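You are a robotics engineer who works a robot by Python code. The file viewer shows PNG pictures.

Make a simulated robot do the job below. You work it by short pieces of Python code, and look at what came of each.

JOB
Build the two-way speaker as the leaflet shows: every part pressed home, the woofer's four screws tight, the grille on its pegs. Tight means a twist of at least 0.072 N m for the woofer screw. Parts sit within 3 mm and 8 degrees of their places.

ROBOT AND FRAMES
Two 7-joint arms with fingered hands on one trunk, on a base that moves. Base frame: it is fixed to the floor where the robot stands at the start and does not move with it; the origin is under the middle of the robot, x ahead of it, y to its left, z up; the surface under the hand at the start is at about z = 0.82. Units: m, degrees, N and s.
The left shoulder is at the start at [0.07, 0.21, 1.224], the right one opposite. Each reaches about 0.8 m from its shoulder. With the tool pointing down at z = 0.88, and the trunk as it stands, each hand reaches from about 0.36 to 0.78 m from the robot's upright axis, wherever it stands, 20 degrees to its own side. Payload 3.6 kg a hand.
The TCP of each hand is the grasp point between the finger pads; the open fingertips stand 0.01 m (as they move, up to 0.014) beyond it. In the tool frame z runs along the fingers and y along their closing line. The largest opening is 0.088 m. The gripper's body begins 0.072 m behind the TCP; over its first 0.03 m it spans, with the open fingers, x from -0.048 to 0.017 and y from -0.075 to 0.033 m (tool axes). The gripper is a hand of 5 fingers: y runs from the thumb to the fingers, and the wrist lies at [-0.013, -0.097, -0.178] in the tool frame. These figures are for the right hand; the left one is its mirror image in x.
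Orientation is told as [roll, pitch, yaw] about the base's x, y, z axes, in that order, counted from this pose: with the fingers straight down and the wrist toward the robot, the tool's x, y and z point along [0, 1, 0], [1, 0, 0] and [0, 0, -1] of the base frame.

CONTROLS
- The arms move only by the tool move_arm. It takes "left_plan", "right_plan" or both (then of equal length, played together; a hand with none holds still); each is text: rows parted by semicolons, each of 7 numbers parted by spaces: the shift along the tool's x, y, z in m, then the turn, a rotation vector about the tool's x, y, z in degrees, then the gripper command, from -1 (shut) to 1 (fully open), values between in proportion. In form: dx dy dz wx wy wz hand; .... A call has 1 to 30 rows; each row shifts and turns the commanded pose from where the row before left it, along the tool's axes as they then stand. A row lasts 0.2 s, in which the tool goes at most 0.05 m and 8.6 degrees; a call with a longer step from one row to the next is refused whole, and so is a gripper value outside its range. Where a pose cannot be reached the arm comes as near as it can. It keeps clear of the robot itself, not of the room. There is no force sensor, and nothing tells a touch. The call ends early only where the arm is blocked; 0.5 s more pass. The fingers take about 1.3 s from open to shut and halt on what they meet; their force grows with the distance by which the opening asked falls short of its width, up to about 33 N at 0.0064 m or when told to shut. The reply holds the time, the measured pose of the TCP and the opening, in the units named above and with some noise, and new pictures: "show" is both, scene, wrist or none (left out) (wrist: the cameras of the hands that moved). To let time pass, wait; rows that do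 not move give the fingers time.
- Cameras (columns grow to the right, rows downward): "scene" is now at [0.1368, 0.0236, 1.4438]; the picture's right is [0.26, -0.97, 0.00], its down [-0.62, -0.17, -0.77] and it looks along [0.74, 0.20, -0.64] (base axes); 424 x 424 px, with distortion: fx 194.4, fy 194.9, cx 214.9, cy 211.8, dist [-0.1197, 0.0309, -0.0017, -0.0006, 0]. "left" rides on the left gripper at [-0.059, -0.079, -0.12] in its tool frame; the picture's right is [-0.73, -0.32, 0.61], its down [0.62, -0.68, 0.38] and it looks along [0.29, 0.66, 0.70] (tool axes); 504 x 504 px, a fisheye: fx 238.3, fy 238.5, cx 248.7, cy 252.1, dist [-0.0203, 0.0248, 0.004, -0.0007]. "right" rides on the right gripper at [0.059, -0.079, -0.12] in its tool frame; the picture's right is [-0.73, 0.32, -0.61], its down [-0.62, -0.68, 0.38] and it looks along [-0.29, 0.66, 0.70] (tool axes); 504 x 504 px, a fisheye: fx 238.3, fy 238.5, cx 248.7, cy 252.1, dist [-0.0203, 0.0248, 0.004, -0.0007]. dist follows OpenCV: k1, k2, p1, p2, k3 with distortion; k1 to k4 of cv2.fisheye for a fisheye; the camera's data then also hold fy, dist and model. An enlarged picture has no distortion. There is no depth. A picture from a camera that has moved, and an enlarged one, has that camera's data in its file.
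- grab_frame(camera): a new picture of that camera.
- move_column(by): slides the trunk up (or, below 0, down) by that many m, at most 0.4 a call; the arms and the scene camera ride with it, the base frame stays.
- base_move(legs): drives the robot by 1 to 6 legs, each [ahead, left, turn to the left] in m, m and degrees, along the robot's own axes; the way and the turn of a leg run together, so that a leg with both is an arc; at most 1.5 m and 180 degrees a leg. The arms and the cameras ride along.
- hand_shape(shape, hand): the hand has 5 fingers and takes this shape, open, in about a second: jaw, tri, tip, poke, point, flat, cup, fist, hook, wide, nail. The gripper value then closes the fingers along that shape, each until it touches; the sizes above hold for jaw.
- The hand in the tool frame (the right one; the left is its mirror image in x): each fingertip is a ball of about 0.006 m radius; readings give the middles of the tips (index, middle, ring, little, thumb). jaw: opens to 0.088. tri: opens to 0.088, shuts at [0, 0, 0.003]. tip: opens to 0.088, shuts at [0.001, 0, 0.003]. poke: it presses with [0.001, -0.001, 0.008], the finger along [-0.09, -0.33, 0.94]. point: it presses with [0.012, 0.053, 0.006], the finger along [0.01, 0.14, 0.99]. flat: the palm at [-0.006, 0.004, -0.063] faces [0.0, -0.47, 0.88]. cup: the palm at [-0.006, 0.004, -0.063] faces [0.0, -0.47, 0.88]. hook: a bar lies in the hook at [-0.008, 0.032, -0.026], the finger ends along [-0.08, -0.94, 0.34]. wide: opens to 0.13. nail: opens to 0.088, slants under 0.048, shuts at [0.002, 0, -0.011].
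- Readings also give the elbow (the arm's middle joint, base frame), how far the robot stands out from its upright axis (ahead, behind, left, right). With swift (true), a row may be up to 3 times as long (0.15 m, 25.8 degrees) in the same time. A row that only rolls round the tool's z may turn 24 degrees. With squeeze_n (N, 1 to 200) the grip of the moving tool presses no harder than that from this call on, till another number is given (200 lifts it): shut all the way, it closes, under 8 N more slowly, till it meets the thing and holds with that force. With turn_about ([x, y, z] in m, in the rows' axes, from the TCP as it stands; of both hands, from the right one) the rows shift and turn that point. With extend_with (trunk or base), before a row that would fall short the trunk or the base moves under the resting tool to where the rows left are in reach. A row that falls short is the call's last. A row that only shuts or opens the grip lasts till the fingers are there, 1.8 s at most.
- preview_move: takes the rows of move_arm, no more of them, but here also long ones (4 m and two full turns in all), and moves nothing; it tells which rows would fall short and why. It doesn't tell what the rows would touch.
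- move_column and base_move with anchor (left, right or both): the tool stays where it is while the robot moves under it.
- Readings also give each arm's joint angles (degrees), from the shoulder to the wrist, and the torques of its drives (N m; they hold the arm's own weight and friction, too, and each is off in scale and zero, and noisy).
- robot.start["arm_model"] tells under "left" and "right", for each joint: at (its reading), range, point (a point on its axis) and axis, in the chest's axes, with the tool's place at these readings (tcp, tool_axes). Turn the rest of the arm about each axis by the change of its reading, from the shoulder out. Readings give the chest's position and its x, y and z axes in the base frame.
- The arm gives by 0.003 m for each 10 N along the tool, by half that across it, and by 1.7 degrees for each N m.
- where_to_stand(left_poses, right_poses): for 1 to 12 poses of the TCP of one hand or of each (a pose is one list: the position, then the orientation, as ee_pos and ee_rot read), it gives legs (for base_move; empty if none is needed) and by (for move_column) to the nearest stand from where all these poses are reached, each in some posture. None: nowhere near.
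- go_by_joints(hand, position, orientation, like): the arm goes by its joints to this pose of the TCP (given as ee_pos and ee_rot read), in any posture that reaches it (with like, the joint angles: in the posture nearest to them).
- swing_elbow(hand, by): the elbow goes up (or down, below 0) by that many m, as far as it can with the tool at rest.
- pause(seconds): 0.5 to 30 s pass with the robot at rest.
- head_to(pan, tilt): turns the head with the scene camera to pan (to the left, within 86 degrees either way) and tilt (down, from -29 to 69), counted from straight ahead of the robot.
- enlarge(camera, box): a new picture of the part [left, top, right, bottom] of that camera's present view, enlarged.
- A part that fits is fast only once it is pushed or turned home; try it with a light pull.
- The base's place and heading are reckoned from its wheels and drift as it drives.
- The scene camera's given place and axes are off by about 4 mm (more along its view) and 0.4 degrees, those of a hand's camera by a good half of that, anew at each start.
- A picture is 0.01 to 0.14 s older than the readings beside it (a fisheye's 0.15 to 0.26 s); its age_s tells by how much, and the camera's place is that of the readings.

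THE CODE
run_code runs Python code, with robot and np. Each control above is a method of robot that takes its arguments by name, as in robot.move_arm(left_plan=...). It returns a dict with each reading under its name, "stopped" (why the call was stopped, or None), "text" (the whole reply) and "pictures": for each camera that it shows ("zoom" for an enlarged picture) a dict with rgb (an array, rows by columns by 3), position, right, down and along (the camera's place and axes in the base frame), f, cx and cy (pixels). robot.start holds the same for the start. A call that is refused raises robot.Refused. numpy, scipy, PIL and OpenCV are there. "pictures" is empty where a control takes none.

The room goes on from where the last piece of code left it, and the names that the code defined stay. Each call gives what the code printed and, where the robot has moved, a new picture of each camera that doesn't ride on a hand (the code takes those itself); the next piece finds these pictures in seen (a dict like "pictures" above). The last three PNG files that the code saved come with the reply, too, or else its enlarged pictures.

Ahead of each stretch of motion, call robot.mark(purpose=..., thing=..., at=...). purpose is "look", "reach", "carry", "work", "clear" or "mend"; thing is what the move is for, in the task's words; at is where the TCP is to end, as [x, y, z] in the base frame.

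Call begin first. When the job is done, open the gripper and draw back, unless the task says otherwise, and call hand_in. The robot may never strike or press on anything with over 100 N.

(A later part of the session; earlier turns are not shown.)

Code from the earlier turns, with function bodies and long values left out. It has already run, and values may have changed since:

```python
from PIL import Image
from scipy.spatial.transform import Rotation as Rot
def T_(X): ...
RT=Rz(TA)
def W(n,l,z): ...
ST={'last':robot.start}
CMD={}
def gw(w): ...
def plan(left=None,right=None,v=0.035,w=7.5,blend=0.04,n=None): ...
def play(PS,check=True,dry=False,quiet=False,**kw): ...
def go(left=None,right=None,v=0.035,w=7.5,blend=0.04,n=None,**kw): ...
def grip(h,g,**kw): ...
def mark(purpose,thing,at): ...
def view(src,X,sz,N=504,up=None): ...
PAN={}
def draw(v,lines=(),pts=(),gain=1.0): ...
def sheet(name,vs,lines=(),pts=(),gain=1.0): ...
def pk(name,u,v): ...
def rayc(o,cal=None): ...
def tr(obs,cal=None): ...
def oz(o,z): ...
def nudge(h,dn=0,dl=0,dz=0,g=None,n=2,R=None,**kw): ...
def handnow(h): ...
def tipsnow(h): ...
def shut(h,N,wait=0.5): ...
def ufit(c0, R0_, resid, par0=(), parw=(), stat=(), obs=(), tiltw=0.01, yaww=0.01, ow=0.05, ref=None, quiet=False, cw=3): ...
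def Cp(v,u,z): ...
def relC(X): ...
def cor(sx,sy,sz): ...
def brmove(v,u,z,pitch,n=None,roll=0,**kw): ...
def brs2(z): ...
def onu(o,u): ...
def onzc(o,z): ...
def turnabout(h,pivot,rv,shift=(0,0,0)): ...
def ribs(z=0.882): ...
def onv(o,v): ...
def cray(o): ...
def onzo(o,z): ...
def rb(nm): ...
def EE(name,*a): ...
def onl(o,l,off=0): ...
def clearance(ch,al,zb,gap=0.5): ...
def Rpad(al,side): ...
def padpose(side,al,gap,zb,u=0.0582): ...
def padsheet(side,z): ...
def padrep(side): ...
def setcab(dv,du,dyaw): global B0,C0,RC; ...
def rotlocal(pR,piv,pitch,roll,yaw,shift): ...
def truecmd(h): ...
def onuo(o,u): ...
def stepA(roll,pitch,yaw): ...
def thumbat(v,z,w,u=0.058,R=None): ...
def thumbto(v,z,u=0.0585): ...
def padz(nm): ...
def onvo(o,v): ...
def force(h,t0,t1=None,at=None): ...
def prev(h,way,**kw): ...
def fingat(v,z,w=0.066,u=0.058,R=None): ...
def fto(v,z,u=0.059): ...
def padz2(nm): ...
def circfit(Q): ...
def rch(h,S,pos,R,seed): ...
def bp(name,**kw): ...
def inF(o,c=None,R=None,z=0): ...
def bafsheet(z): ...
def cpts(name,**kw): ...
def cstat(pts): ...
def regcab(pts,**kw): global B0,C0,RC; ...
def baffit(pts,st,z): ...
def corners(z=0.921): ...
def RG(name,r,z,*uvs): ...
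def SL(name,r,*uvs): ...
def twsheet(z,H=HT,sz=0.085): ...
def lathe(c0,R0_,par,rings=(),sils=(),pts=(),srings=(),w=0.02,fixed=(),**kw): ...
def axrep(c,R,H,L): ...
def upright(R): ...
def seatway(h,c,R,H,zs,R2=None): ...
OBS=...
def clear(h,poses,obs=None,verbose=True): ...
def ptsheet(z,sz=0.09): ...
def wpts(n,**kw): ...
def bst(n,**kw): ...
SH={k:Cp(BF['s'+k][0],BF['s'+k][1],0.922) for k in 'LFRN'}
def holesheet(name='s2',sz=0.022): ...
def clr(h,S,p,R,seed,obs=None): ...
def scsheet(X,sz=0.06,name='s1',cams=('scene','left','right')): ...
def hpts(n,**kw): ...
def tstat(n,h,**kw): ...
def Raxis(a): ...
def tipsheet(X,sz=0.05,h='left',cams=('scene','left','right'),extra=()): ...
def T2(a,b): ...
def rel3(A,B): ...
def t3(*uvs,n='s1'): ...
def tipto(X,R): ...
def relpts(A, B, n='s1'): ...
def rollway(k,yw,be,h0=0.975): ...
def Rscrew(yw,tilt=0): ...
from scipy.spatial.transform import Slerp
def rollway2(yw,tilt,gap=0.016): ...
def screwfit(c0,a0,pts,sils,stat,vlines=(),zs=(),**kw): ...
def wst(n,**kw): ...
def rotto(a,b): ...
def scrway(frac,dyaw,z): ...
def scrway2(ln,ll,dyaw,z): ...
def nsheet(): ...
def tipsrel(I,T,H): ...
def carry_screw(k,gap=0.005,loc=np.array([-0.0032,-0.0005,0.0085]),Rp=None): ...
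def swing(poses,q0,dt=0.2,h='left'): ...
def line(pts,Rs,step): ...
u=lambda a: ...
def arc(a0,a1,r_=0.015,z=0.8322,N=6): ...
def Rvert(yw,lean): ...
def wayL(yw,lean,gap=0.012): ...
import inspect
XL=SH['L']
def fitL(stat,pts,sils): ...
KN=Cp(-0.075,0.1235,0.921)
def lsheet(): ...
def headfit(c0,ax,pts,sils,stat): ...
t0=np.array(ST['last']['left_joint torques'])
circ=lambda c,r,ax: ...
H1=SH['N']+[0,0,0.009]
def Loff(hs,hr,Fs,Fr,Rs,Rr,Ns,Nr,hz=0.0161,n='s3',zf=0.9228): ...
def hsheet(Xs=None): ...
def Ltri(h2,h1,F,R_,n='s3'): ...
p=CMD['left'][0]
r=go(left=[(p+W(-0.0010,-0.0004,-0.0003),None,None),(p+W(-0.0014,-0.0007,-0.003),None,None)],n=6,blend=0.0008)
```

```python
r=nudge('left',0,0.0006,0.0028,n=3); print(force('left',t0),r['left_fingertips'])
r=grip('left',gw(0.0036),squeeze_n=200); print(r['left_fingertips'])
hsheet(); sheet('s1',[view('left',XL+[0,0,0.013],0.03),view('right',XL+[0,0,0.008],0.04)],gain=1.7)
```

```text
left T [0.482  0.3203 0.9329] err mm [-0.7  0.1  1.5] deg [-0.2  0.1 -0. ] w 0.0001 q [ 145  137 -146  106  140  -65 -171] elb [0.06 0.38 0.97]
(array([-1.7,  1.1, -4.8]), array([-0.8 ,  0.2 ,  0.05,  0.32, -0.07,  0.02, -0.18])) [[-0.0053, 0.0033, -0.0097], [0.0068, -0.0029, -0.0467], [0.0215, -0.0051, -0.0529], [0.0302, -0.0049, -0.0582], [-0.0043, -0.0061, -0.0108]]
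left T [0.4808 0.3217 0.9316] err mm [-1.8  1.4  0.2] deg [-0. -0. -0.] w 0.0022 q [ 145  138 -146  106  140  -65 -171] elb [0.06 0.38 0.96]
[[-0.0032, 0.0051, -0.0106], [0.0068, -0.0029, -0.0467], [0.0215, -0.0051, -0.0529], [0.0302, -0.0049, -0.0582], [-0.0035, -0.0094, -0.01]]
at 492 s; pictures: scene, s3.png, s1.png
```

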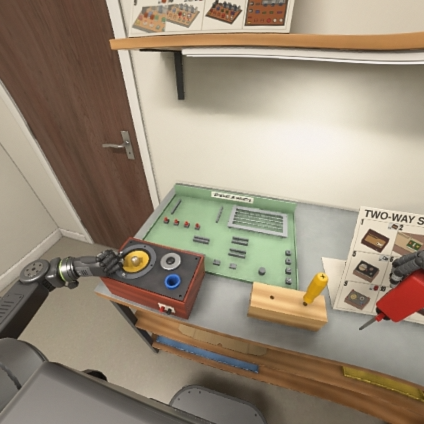

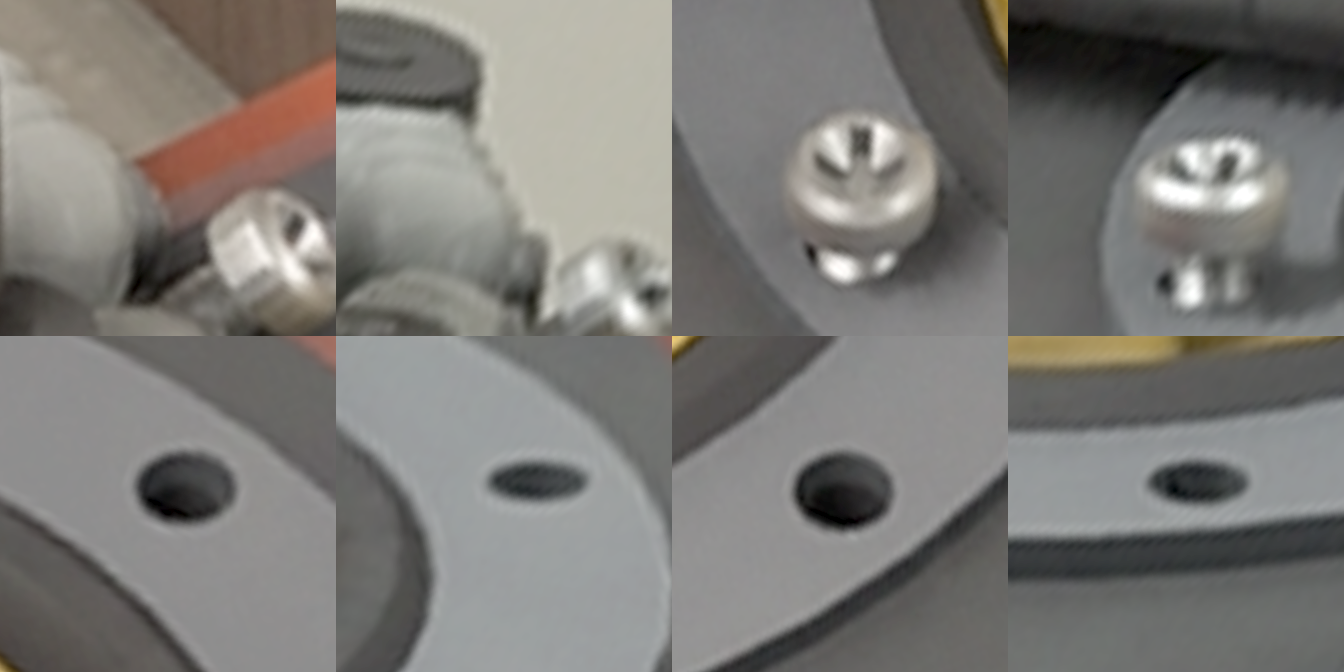

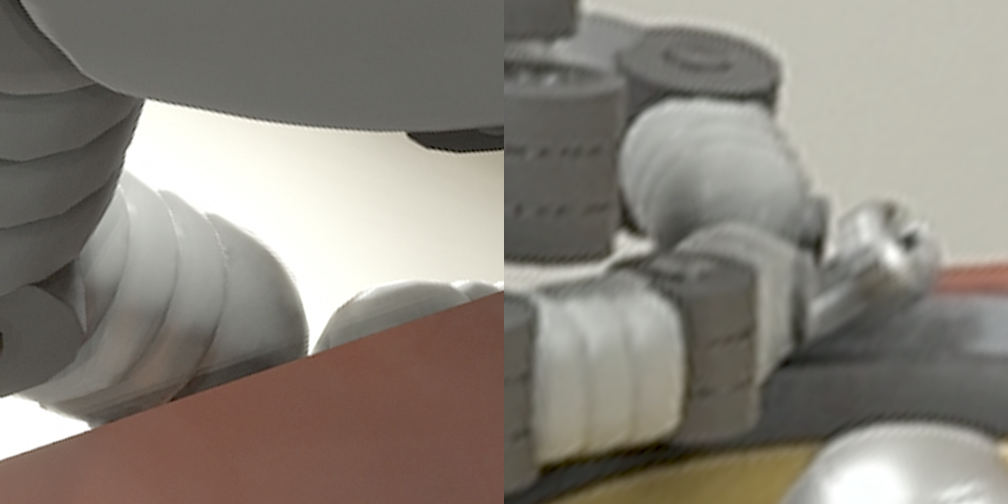

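```python
Xs=XL+W(0.006,0,0.006)
sheet('s1',[view('scene',Xs+[0,0,0.005],0.035),view('right',Xs,0.035),view('scene',Xs,0.1),view('left',Xs,0.06)],gain=1.7)
```

```text
at 492 s; pictures: s1.png
```

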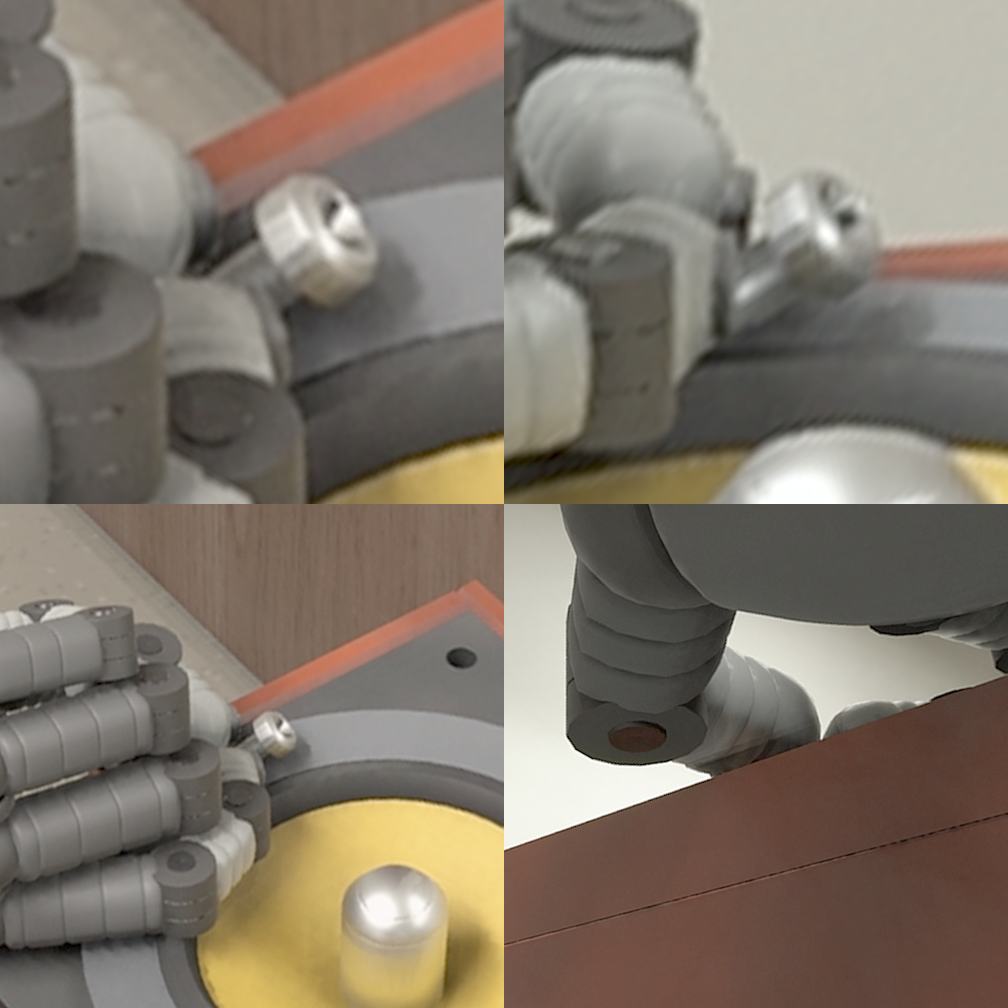

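```python
hs2=[((340,222),(843,211))]
hsheet_keep=PAN['s3']
P_={}
for k,(a,b) in dict(h1=((860,145),(1214,158)),F=((185,486),(538,481)),R=((843,490),(1198,482))).items():
    X_,e_=tr([pk('s3',*a),pk('s3',*b)]); P_[k]=relC(X_)
Lh=P_['h1']-[0.8,0.5,7.8]+P_['F']-P_['R']; print(P_,Lh)
Xh,e_=tr([pk('s1',340,222),pk('s1',843,211)]); print('head top',relC(Xh)-Lh,e_)
# axis from two planes
ms=[]
for a,b in (((340,222),(235,281)),((843,211),(737,297))):
    c1,d1=rayc(pk('s1',*a)); c2_,d2=rayc(pk('s1',*b)); ms.append(np.cross(d1,d2))
ax=np.cross(*ms); ax/=np.linalg.norm(ax); ax*=np.sign(ax[2]); print(ax@RT,'tip',relC(Xh-0.016*ax)-Lh)
print(ST['last']['left_fingertips'],ST['last']['left_width'])
```

```text
{'h1': array([-51.5,  56.3, 929.3]), 'F': array([ 54.2,  54.7, 921.3]), 'R': array([  0.3,   1.9, 921.5])} [  1.6 108.6 921.3]
head top [ 8.8 -4.2  8.8] [0.4 0.4]
[ 0.5108 -0.5101  0.692 ] tip [ 0.6  3.9 -2.3]
[[-0.0032, 0.0051, -0.0106], [0.0068, -0.0029, -0.0467], [0.0215, -0.0051, -0.0529], [0.0302, -0.0049, -0.0582], [-0.0035, -0.0094, -0.01]] 0.0022
at 492 s; pictures: none, as the robot has not moved
```

```python
Xs=Xh-0.004*ax
sheet('s1',[view('scene',Xs+[0,0,0.006],0.02),view('right',Xs,0.02),view('scene',SH['F']+[0,0,0.005],0.02),view('right',SH['F'],0.02)],gain=1.7)
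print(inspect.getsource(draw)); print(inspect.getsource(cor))
```

```text
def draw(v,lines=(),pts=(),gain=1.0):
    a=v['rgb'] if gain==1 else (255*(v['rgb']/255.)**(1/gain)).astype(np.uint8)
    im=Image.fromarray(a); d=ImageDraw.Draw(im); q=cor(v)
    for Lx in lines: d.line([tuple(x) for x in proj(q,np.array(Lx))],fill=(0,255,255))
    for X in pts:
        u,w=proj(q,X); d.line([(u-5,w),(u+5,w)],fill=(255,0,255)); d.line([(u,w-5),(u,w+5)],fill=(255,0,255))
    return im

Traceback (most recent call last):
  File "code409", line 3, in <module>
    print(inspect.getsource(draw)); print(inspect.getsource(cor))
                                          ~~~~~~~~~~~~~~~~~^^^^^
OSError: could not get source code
at 492 s; pictures: s1.png
```

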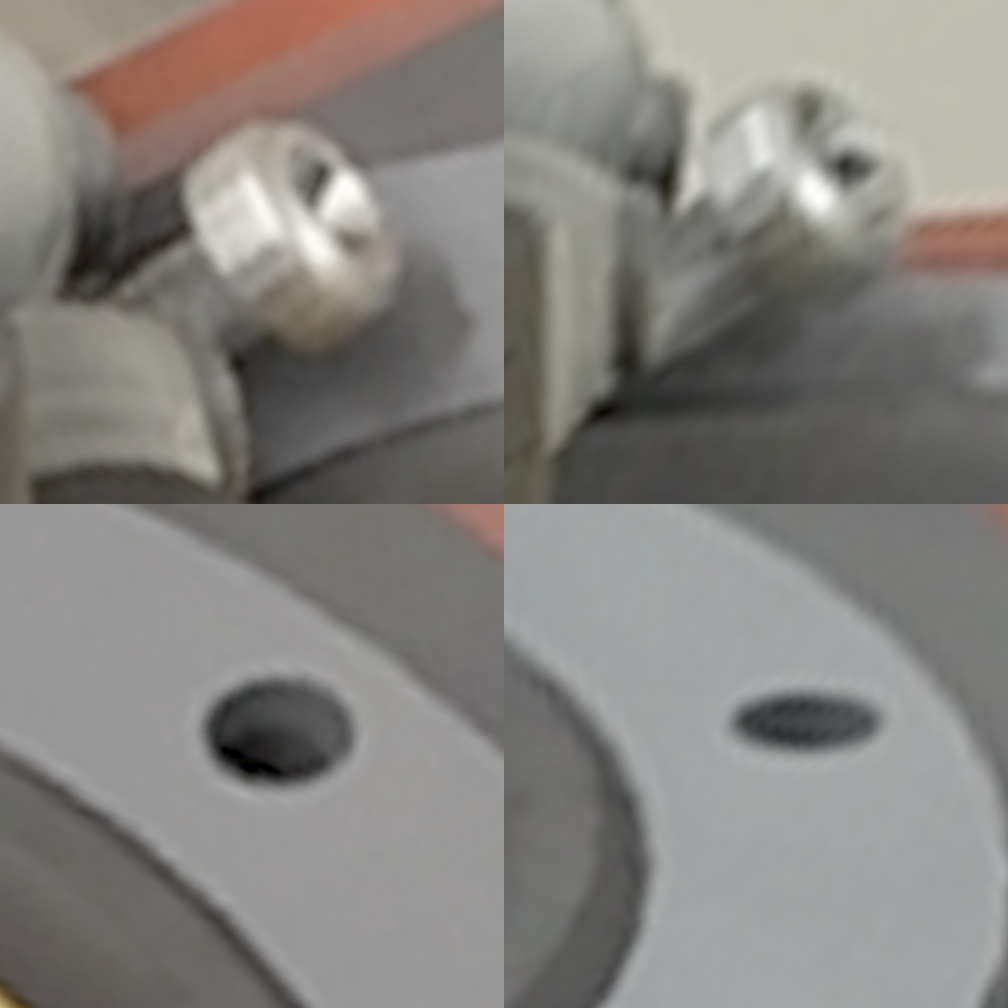

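```python
XF,e1=tr([pk('s1',281,730),pk('s1',808,721)]); Xh,e2=tr([pk('s1',330,196),pk('s1',838,140)])
print(relC(XF),e1,relC(Xh),e2,'F before',P_['F'])
hrel=relC(Xh)-relC(XF)+P_['F']-Lh; axr=np.array([0.552,-0.458,0.697]); print('head top rel L',hrel,'tip',hrel-16*axr)
for uv in ((105,185),(215,380)): print(uv,relC(oz(pk('s1',*uv),relC(XF)[2]/1000+0.008))-relC(XF)+P_['F']-Lh)
Xn,e_=tr([pk('s1',90,100),pk('s1',682,80)]); print('thumb nail top',relC(Xn)-relC(XF)+P_['F']-Lh,e_)
print((tipsnow('left')[[0,4]]-SH['L'])@RT*1000)
```

```text
[ 54.1  54.5 921.5] [0.3 0.3] [ 10.2 104.5 930.6] [0.4 0.4] F before [ 54.2  54.7 921.3]
head top rel L [ 8.7 -3.9  9.1] tip [-0.132  3.428 -2.052]
(105, 185) [2.  2.5 8. ]
(215, 380) [-0.8 -8.8  8. ]
thumb nail top [4.7 7.1 7.7] [0.3 0.3]
[[-5.8663 -7.3997  8.0287]
 [-1.5714  6.3441  6.195 ]]
at 492 s; pictures: none, as the robot has not moved
```

```python
r=grip('left',gw(0.0072)); print(r['left_fingertips'])
sheet('s1',[view('scene',Xs+[0,0,0.004],0.03),view('right',Xs-[0,0,0.002],0.03),view('scene',SH['F']+[0,0,0.005],0.02),view('right',SH['F'],0.02)],gain=1.7)
```

```text
left T [0.4821 0.3214 0.9318] err mm [-0.5  1.2  0.4] deg [-0.1 -0.   0.1] w 0.0079 q [ 145  137 -146  106  140  -65 -171] elb [0.06 0.38 0.97]
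[[-0.005, 0.0088, -0.0108], [0.0068, -0.0029, -0.0467], [0.0215, -0.0051, -0.0529], [0.0302, -0.0049, -0.0582], [-0.0049, -0.0119, -0.0115]]
at 493 s; pictures: scene, s1.png
```

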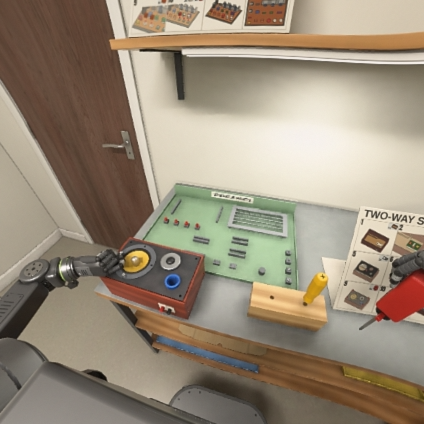

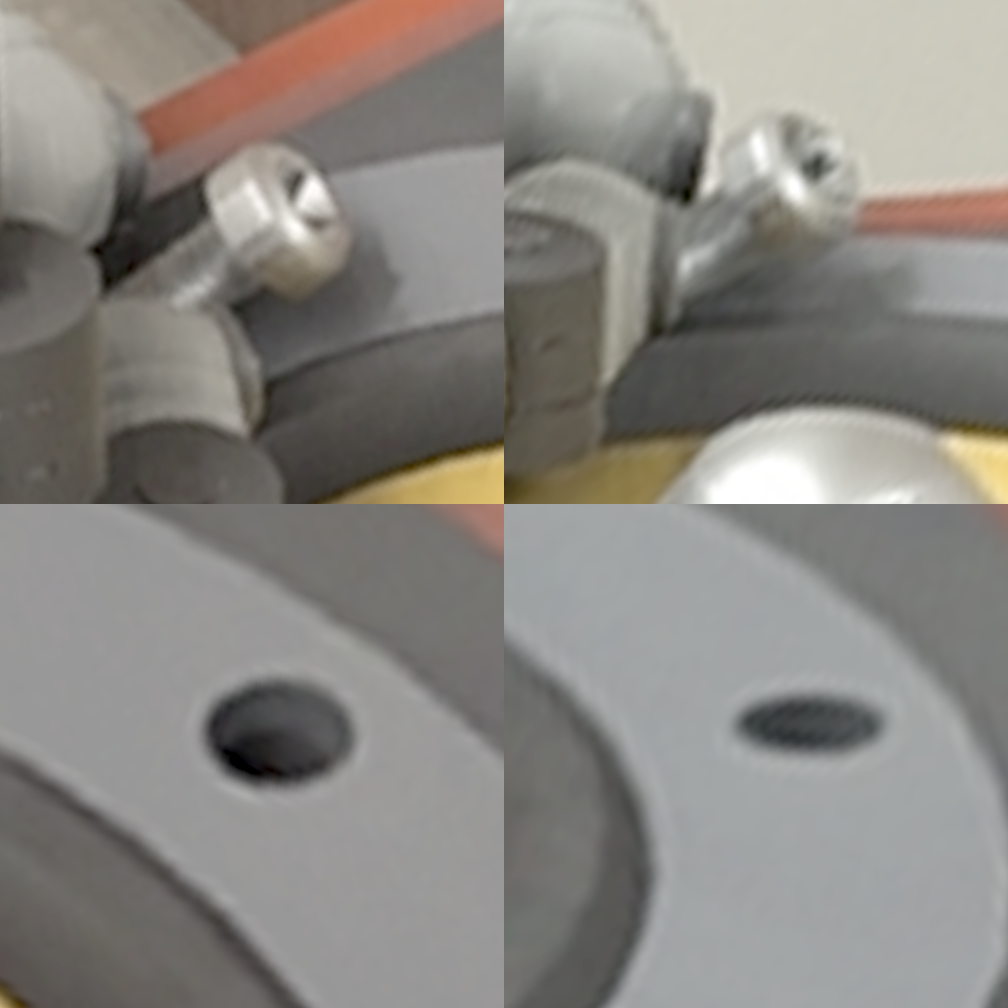

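```python
axb=RT@axr/np.linalg.norm(axr); print(np.degrees(np.arctan2(axr[1],axr[0])),np.degrees(np.arccos(axr[2])))
HB=SH['L']+W(0.0073,-0.0045,0.0085)   # head band centre, first guess
LOCB=np.array([-0.0035,-0.001,-0.0055])
p,R=CMD['left']
for yw in (-130,-122,-115):
    Ra=Rvert(yw,46); print(yw,(Ra[:,0]@RT).round(2),(Ra[:,2]@RT).round(2))
    Pa=HB-Ra@LOCB; Rf=Rvert(yw+8,18); Pf=SH['L']+[0,0,0.0115]-Rf@LOCB
    sl=Slerp([0,1],Rot.from_matrix([R,Ra]))
    way=[(p+W(-0.001,0,0.016),sl(0.15).as_matrix(),None),(Pa-Ra[:,2]*0.014,Ra,None),(Pa,Ra,None),(Pf,Rf,None)]
    print(prev('left',way)); PS=plan(left=way,v=0.01,w=5,blend=0.005); print(len(PS['left']),clear('left',PS['left'],{'cab':OBS['cab']}))
print(OBS['cab'])
```

```text
-39.68283844275793 45.81319360838028
-130 [ 0.55 -0.46  0.69] [ 0.53 -0.45 -0.72]
left hand would fall short: row 6 (row 6: joint 3, 7 at its end (1 is at the shoulder); short by 0.001 m and 4.0 degrees; another posture of the arm reaches the last pose; with extend_with the robot looks for a place from which the rows are in reach)
18 ({'cab': (np.float64(-0.007), 'palm')}, array([ 137.,  116., -145.,  102.,  145.,  -72., -170.]), array([0.1 , 0.44, 1.05]))
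-122 [ 0.61 -0.38  0.69] [ 0.59 -0.37 -0.72]
every row is in reach
18 ({'cab': (np.float64(-0.008), 'palm')}, array([ 145.,  127., -145.,  105.,  134.,  -71., -161.]), array([0.08, 0.42, 1.  ]))
-115 [ 0.65 -0.3   0.69] [ 0.63 -0.29 -0.72]
every row is in reach
17 ({'cab': (np.float64(-0.007), 'palm')}, array([ 142.,  131., -142.,  110.,  130.,  -65., -157.]), array([0.06, 0.41, 0.99]))
((0.398, 0.092, 0.82), (0.551, 0.346, 0.93))
at 493 s; pictures: scene
```

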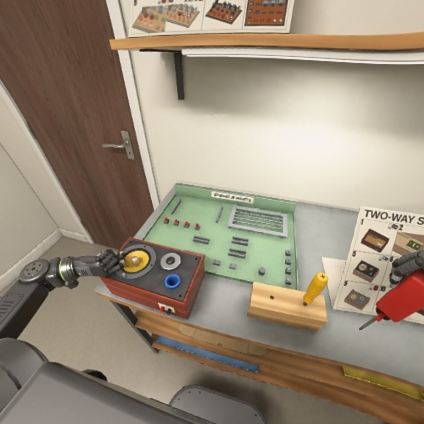

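```python
Ra=Rvert(-125,46); Pa=HB-Ra@LOCB; sl=Slerp([0,1],Rot.from_matrix([R,Ra]))
way=[(p+W(-0.002,0.001,0.008),sl(0.03).as_matrix(),gw(0.013)),(p+W(-0.004,0.002,0.018),sl(0.3).as_matrix(),gw(0.015)),(Pa-Ra[:,2]*0.014,Ra,gw(0.015))]
PS=plan(left=way,v=0.008,w=5.5,blend=0.004); print(len(PS['left']))
for q_ in PS['left']: print(((q_[0]+q_[1]@np.array([-0.004,0,-0.003])-SH['L'])@RT*1000).round(1))
mark('mend','woofer screw',Pa)
r=play(PS)
Xs=SH['L']+W(0.004,-0.002,0.007)
sheet('s1',[view('scene',Xs+[0,0,0.006],0.045),view('right',Xs+[0,0,0.002],0.045),view('left',Xs+[0,0,0.002],0.045),view('left',Xs,0.16)],gain=1.6)
```

```text
11
[ 3.4 -5.7  8.2]
[ 1.6 -4.6 15.5]
[ 0.4 -3.9 20.3]
[-0.2 -3.2 22.4]
[-0.4 -2.7 22.5]
[-0.5 -2.2 21.6]
[-0.5 -1.8 20.3]
[-0.4 -1.3 19. ]
[-0.3 -0.9 17.7]
[-0.2 -0.6 16.7]
[-0.1 -0.5 16.4]
left T [0.478  0.3253 0.9375] err mm [-1.1  1.9 -1.5] deg [-0.2 -0.1  0.1] w 0.0156 q [ 125   99 -135  102  139  -74 -149] elb [0.15 0.47 1.12]
at 496 s; pictures: scene, s1.png
```

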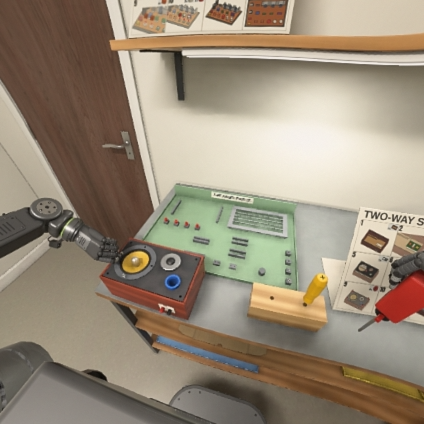

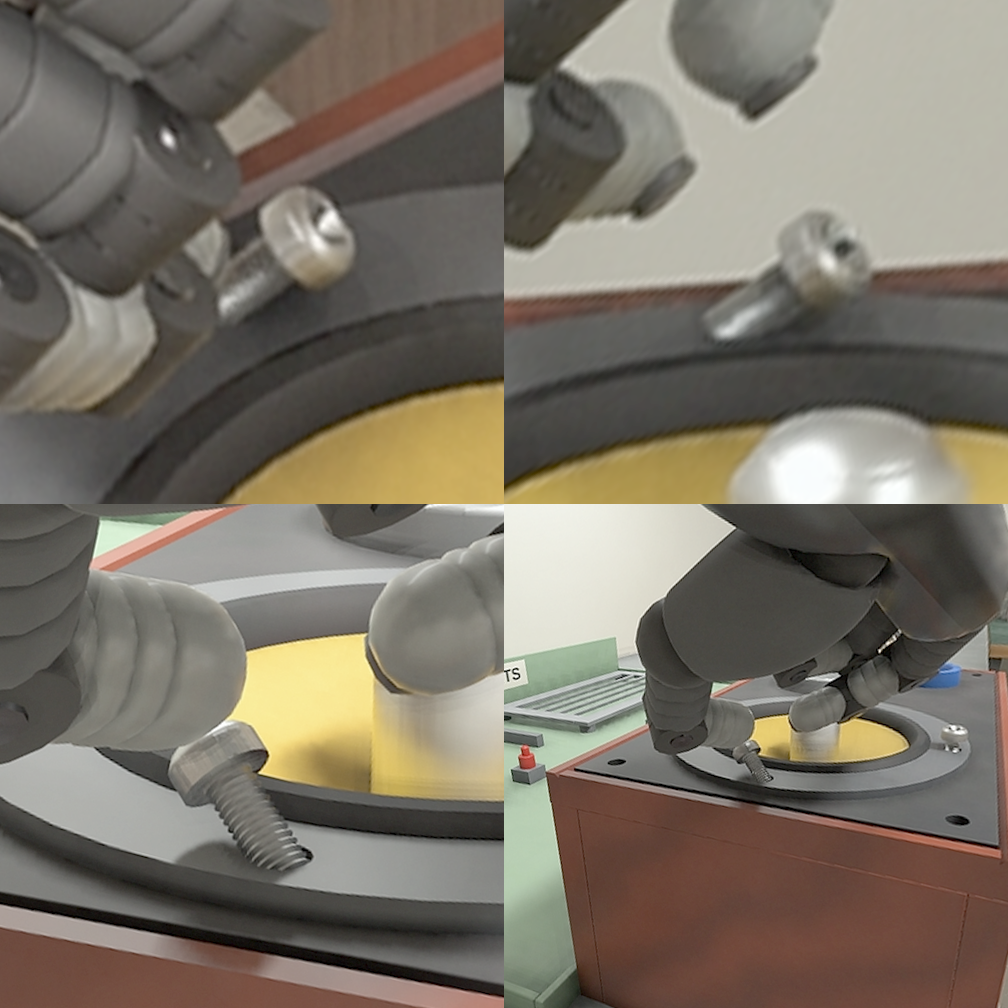

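```python
PF=Cp(.058,.108,.919); PN=Cp(-.058,.108,.919)
vs=[view('left',Xs,0.026,504),view('left',PF,0.03,504),view('left',PN,0.03,504),view('left',SH['N']+[0,0,0.005],0.03,504)]
sheet('s2',vs,gain=1.6)
vs=[view(c__,X_+[0,0,0.005*(c__=='scene')],0.024,336) for X_ in (Xs,H1,PF,SH['R']) for c__ in ('scene','right')]
im=Image.new('RGB',(336*4,672))
for i,v_ in enumerate(vs): im.paste(draw(v_,[],[],1.5),((i%4)*336,(i//4)*336))
im.save('s3.png'); PAN['s3']=(vs,336,4)
```

```text
at 496 s; pictures: s2.png, s3.png
```

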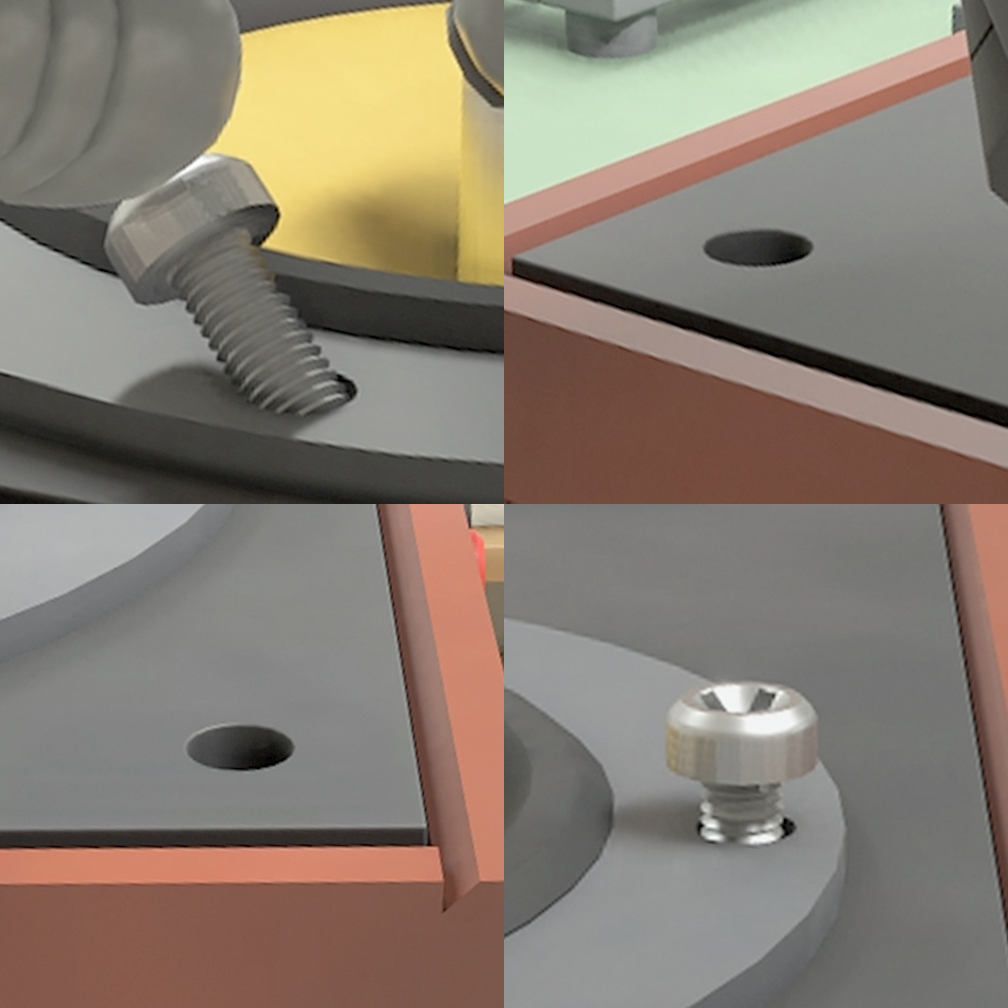

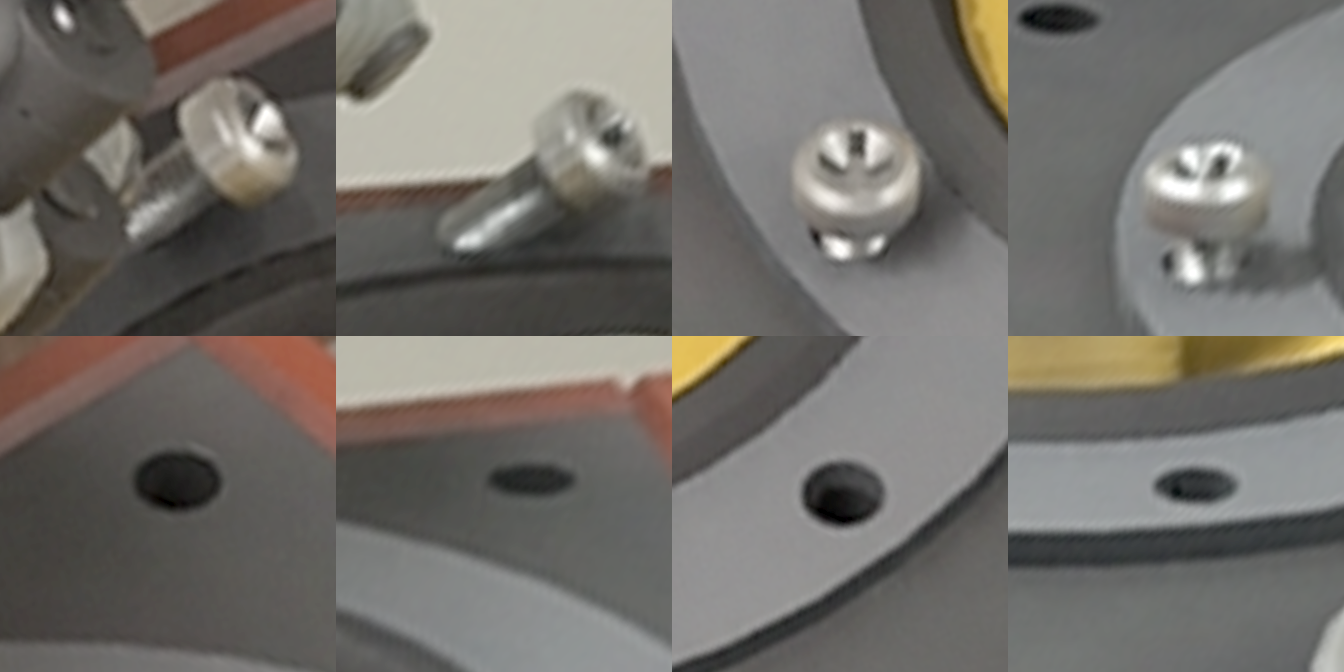

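```python
H1t=SH['N']+W(0.0003,0,0.0081)
stat=[(pk('s2',758,247),PF),(pk('s2',241,747),PN),(pk('s2',742,698),H1t),(pk('s3',856,150),H1t),(pk('s3',1208,160),H1t),(pk('s3',177,481),PF),(pk('s3',531,480),PF),(pk('s3',843,493),SH['R']),(pk('s3',1196,484),SH['R']),(pk('s3',1059,18),PN)]
pts=[(pk('s2',207,255),0.0118),(pk('s3',260,122),0.016),(pk('s3',608,130),0.016)]
sils=[(pk('s2',178,290),.0023),(pk('s2',245,398),.0023),(pk('s2',252,242),.0023),(pk('s2',330,362),.0023),(pk('s2',135,300),.0045),(pk('s2',279,208),.0045),(pk('s3',150,165),.0023),(pk('s3',200,205),.0023),(pk('s3',490,183),.0023),(pk('s3',520,230),.0023)]
X0,_=tr([pts[1][0],pts[2][0],pk('s2',172,205)])
c_,a_=screwfit(X0-0.016*axb,axb,pts,sils,stat); off=dict(ufit.off); print(ufit.res.round(1))
print('tip rel L',((c_-SH['L'])@RT*1000).round(1),'axis',(a_@RT).round(3),np.degrees(np.arccos(a_[2])),np.degrees(np.arctan2((a_@RT)[1],(a_@RT)[0])))
Hx=c_+a_*(0.922-c_[2])/a_[2]; print('axis crosses flange',((Hx-SH['L'])@RT*1000).round(1))
for nm,o,k in (('left',pk('s2',305,394),'left'),('right',pk('s3',477,240),'right')):
    cc_,d=rayc(o); cc_=cc_+off[k]; print(nm,'hole',((cc_+d*(0.922-cc_[2])/d[2]-SH['L'])@RT*1000).round(1))
ph,Rh=handnow('left'); ph=ph+off['left']; B_=c_+a_*0.0135
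print('band in tool',((B_-ph)@Rh*1000).round(1),(a_@Rh).round(2),ST['last']['left_fingertips'],'true-cmd',((ph-CMD['left'][0])@RT*1000).round(1))
Xt,e_=tr([pk('s1',182,668),pk('s1',728,45)]); Xi,e2=tr([pk('s1',432,635),pk('s1',630,135)]); print((Xt+off['left']-ph)@Rh*1000,e_,(Xi+off['left']-ph)@Rh*1000,e2)
```

```text
rms 0.15 max 0.42 {'left': [-0.7, 0.7, 0.1], 'scene': [0.1, 0.4, -0.4], 'right': [-1.3, -0.6, 0.5]} lean (n,l) deg [ 43.7 -18.4]
[-0.  -0.   0.  -0.   0.1  0.1  0.1 -0.  -0.1  0.   0.1 -0.   0.1  0.  -0.  -0.1  0.  -0.2 -0.4  0.1  0.   0.1 -0.   0.  -0.1  0.1  0.  -0.1 -0.1 -0.4 -0.3
 -0.1 -0.  -0.1 -0.1 -0.1 -0.1 -0.2  0.   0.1  0.3  0.3  0.3  0.3  0.   0.1 -0.2  0.   0.1]
tip rel L [-1.6  0.9 -1.9] axis [ 0.69  -0.315  0.651] 49.36347726798711 -24.54885269987187
axis crosses flange [ 0.4 -0.   0. ]
left hole [-0.1 -0.   0. ]
right hole [ 0.2 -2.   0. ]
band in tool [-3.5 -0.8  9.9] [ 0.99 -0.14  0.06] [[-0.0023, 0.0128, -0.0101], [0.0072, -0.0033, -0.0404], [0.0213, -0.006, -0.0477], [0.0295, -0.0064, -0.0521], [-0.0015, -0.0136, -0.0108]] true-cmd [-0.3  1.9 -0.6]
[ -3.0563 -12.2237  -9.913 ] [0.1 0.1] [-3.0497 12.2434 -9.2017] [1.1 1.1]
at 496 s; pictures: none, as the robot has not moved
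```

```python
for a,b in (((400,693),(640,215)),((368,645),(692,165))):
    X_,e_=tr([pk('s1',*a),pk('s1',*b)]); print('nail',((X_+off['left']-ph)@Rh*1000).round(1),e_)
dL=ph-CMD['left'][0]
Ra=Rvert(-116,48); LOCB=np.array([-0.004,-0.0008,-0.0050]); Pa=B_-Ra@LOCB-dL
print(T_(Pa),T_(CMD['left'][0]))
t0=np.array(ST['last']['left_joint torques'])
r=go(left=[(Pa-Ra[:,2]*0.009,Ra,gw(0.015)),(Pa,Ra,gw(0.015))],v=0.005,w=4,blend=0.003); print(force('left',t0),r['left_fingertips'])
def csheet():
    sheet('s1',[view('left',Xs+[0,0,0.001],0.034),view('right',Xs+[0,0,0.002],0.034),view('scene',Xs+[0,0,0.006],0.034),view('left',Xs+W(-0.01,-0.01,0),0.15)],gain=1.6)
csheet()
```

```text
nail [-6.3 11.7 -3.2] [0.3 0.3]
nail [-0.7 10.1 -3.7] [0.4 0.4]
[0.4886 0.3181 0.9285] [0.4792 0.3234 0.939 ]
left T [0.488  0.3188 0.9273] err mm [-0.7  0.7 -1.2] deg [-0.4 -0.  -0.1] w 0.0156 q [ 116   99 -128  106  138  -64 -142] elb [0.14 0.47 1.13]
(array([-0.2,  0.8, -0.1]), array([-0.78,  1.55,  0.18,  0.38,  0.04,  0.09,  0.  ])) [[-0.0023, 0.0128, -0.0101], [0.0072, -0.0033, -0.0404], [0.0213, -0.006, -0.0477], [0.0295, -0.0064, -0.0521], [-0.0015, -0.0136, -0.0108]]
at 498 s; pictures: scene, s1.png
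```

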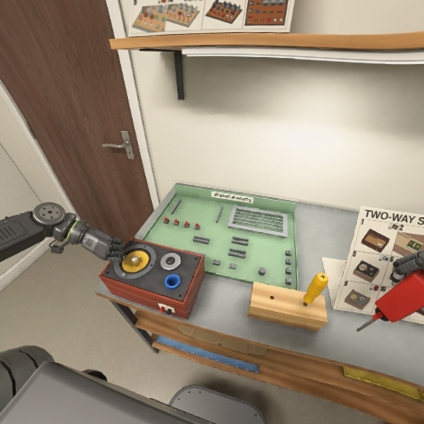

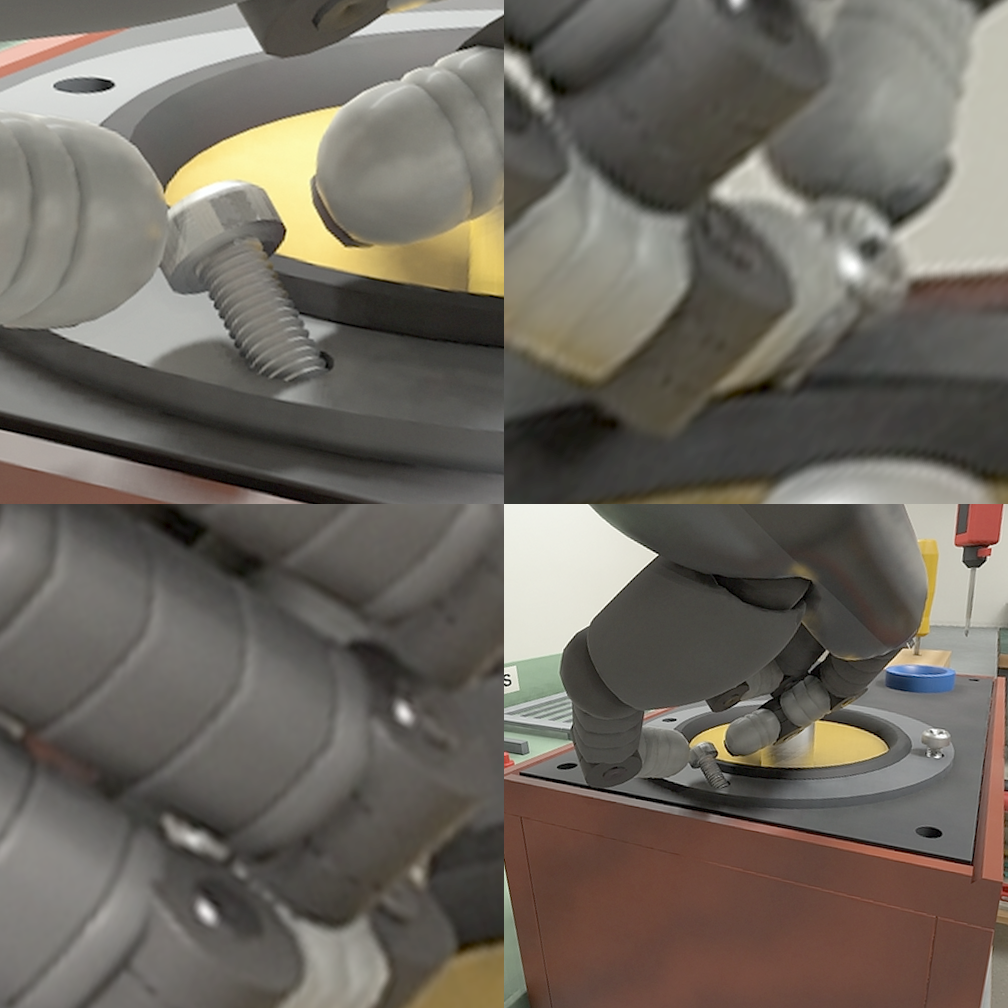

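```python
def camoff(stat,ow=0.05):
    A=np.eye(3)*ow**2; b=np.zeros(3); L=[]
    for o,X_ in stat:
        c,d=rayc(o); M=np.eye(3)-np.outer(d,d); A+=M; b+=M@(X_-c); L.append((M,X_-c))
    x=np.linalg.solve(A,b); print('off',(x@RT*1000).round(1),'res',[round(float(np.linalg.norm(M@(v_-x))*1000),1) for M,v_ in L]); return x
oL=camoff([(pk('s1',281,366),SH['L']),(pk('s1',929,832),PN),(pk('s1',936,734),H1t),(pk('s1',83,85),SH['F']),(pk('s1',228,256),c_+a_*0.0118),(pk('s1',567,766),PF)])
ph,Rh=handnow('left'); ph=ph+oL
print('band in tool',((B_-ph)@Rh*1000).round(1),(a_@Rh).round(2),'true-cmd',((ph-CMD['left'][0])@RT*1000).round(1))
```

```text
off [-0.4  1.1 -0.5] res [0.8, 0.2, 0.8, 0.7, 0.2, 0.1]
band in tool [-4.  -0.3 -5.2] [ 1.   -0.02  0.03] true-cmd [-0.1  2.3 -0.7]
at 498 s; pictures: none, as the robot has not moved
```

```python
r=go(left=[(CMD['left'][0]+Ra[:,2]*0.0013,None,gw(0.0115))],n=2)
shut('left',2); print(force('left',t0)); csheet()
```

```text
left T [0.4881 0.3192 0.9278] err mm [-1.3  1.5  0.3] deg [-0.4 -0.  -0.1] w 0.0119 q [ 116   99 -129  106  138  -64 -142] elb [0.14 0.47 1.13]
width 0.0036 [[-0.003, 0.0079, -0.0101], [0.0068, -0.0031, -0.0417], [-0.0019, -0.0092, -0.0118]]
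(array([-0.4,  1.1,  0.1]), array([-0.36,  1.6 , -0.09,  0.24,  0.07,  0.08, -0.02]))
at 500 s; pictures: scene, s1.png
```

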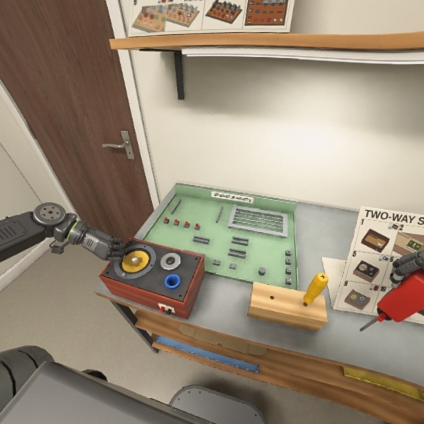

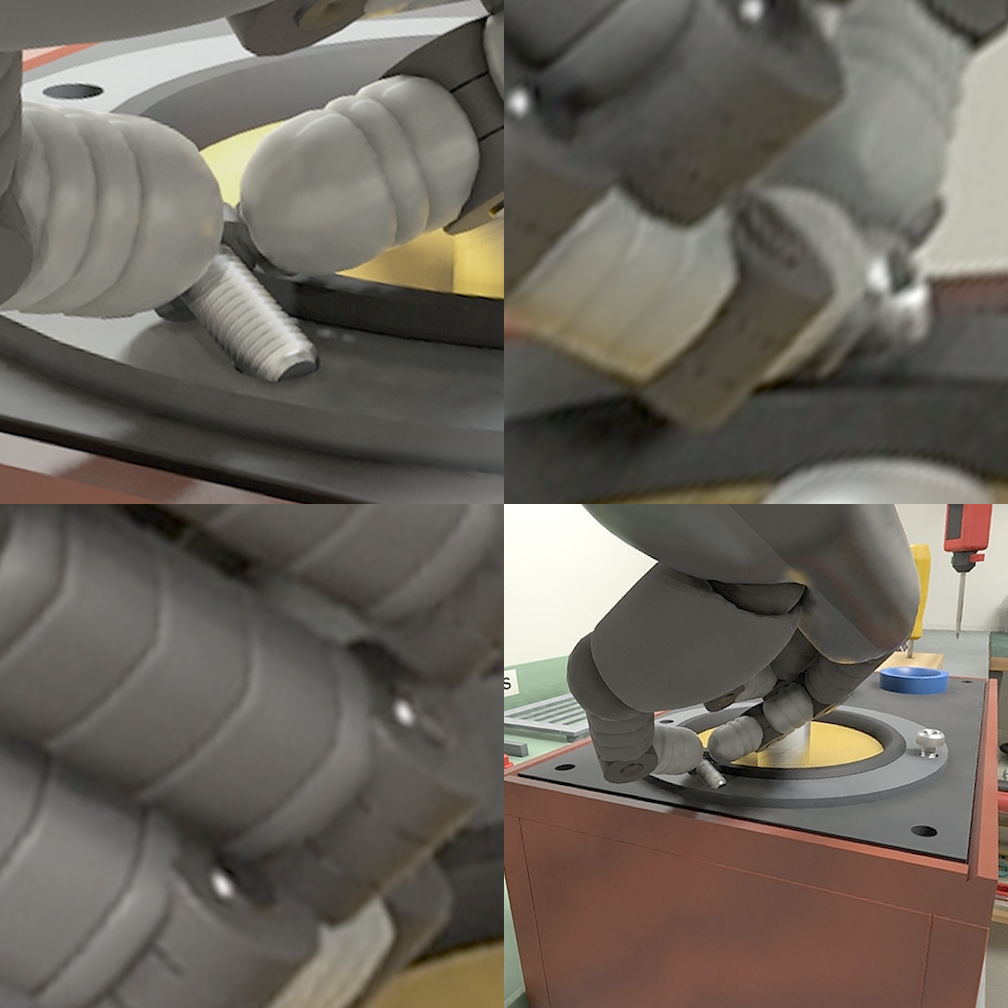

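```python
sheet('s2',[view('left',SH['L']+W(0.004,-0.002,0.004),0.02),view('right',SH['L']+W(0.009,-0.004,0.004),0.02),view('right',SH['F'],0.024),view('right',H1t,0.024)],gain=1.9)
```

```text
at 500 s; pictures: s2.png
```

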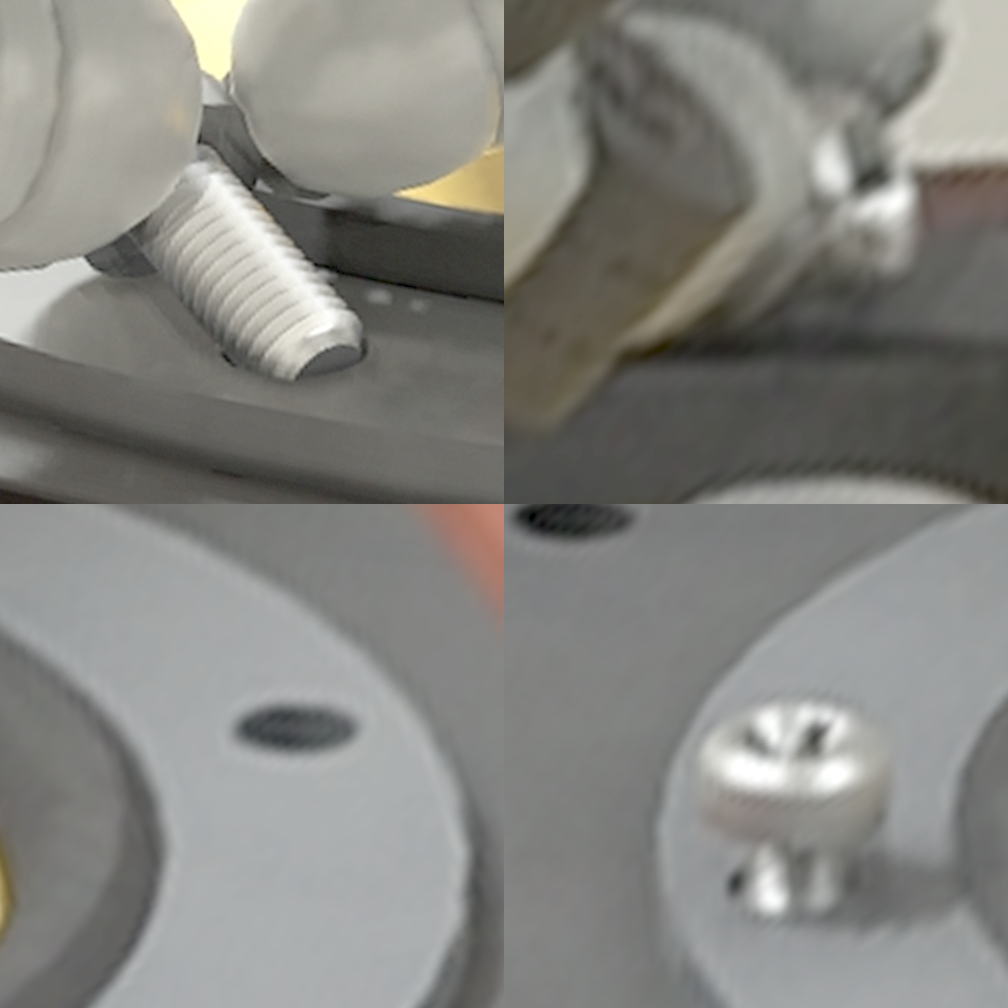

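```python
stat=[(pk('s1',929-5,831),PN),(pk('s1',930,733),H1t),(pk('s1',73,91),SH['F']),(pk('s1',565,767),PF),(pk('s2',296,728),SH['F']),(pk('s2',795,733),H1t),(pk('s2',575,519),PN),(pk('s2',294,353),SH['L'])]
pts=[(pk('s2',328,367),0),(pk('s2',862,165),0.016)]
sils=[(pk('s2',135,238),.0023),(pk('s2',225,350),.0023),(pk('s2',215,152),.0023),(pk('s2',345,305),.0023),(pk('s2',88,262),.0045)]
a0=RT@np.array([0.85,-0.39,0.35])
c_,a_=screwfit(SH['L']+W(-0.002,0.001,0),a0,pts,sils,stat); off=dict(ufit.off); print(ufit.res.round(1))
print('tip rel L',((c_-SH['L'])@RT*1000).round(1),'axis',(a_@RT).round(3),np.degrees(np.arccos(a_[2])),np.degrees(np.arctan2((a_@RT)[1],(a_@RT)[0])))
ph,Rh=handnow('left'); ph=ph+off['left']; B_=c_+a_*0.0135
print('band rel L',((B_-SH['L'])@RT*1000).round(1),'band in tool',((B_-ph)@Rh*1000).round(1),(a_@Rh).round(2),ST['last']['left_fingertips'],'true-cmd',((ph-CMD['left'][0])@RT*1000).round(1))
```

```text
rms 0.15 max 0.40 {'left': [-1.8, 2.1, 0.1], 'right': [-1.2, 0.9, 0.1]} lean (n,l) deg [ 56.4 -25.1]
[ 0.1  0.1 -0.1 -0.   0.   0.   0.1  0.2  0.1 -0.  -0.   0.1  0.1 -0.1 -0.  -0.1  0.3  0.2  0.4 -0.3 -0.  -0.1  0.  -0.1  0.   0.1  0.2 -0.  -0.1 -0.1  0.
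  0.  -0.3 -0.3 -0. ]
tip rel L [-2.2  2.4  0.6] axis [ 0.832 -0.425  0.356] 69.14482307256665 -27.018253954516897
band rel L [ 9.  -3.3  5.4] band in tool [-4.  -1.5 -4.5] [0.93 0.02 0.37] [[-0.003, 0.0079, -0.0101], [0.0068, -0.0031, -0.0417], [0.0212, -0.0061, -0.0492], [0.0311, -0.0068, -0.0541], [-0.0019, -0.0092, -0.0118]] true-cmd [-0.4  1.8 -0.7]
at 500 s; pictures: none, as the robot has not moved
```

```python
r=go(left=[(CMD['left'][0]+W(-0.0017,0.0008,0.0036),None,None)],n=4,squeeze_n=3); print(force('left',t0),r['left_fingertips']); csheet()
```

```text
left T [0.4866 0.3194 0.9288] err mm [-1.1  0.9 -2.3] deg [-0.4 -0.  -0.1] w 0.0029 q [ 116  100 -128  106  138  -65 -141] elb [0.14 0.47 1.12]
(array([-0.5,  0.8,  0.4]), array([-0.5 ,  1.47,  0.04,  0.3 ,  0.05,  0.09, -0.  ])) [[-0.0027, 0.0071, -0.0102], [0.0072, -0.0033, -0.0454], [0.0211, -0.0043, -0.051], [0.0308, -0.0068, -0.0544], [-0.0022, -0.0093, -0.0109]]
at 502 s; pictures: scene, s1.png
```

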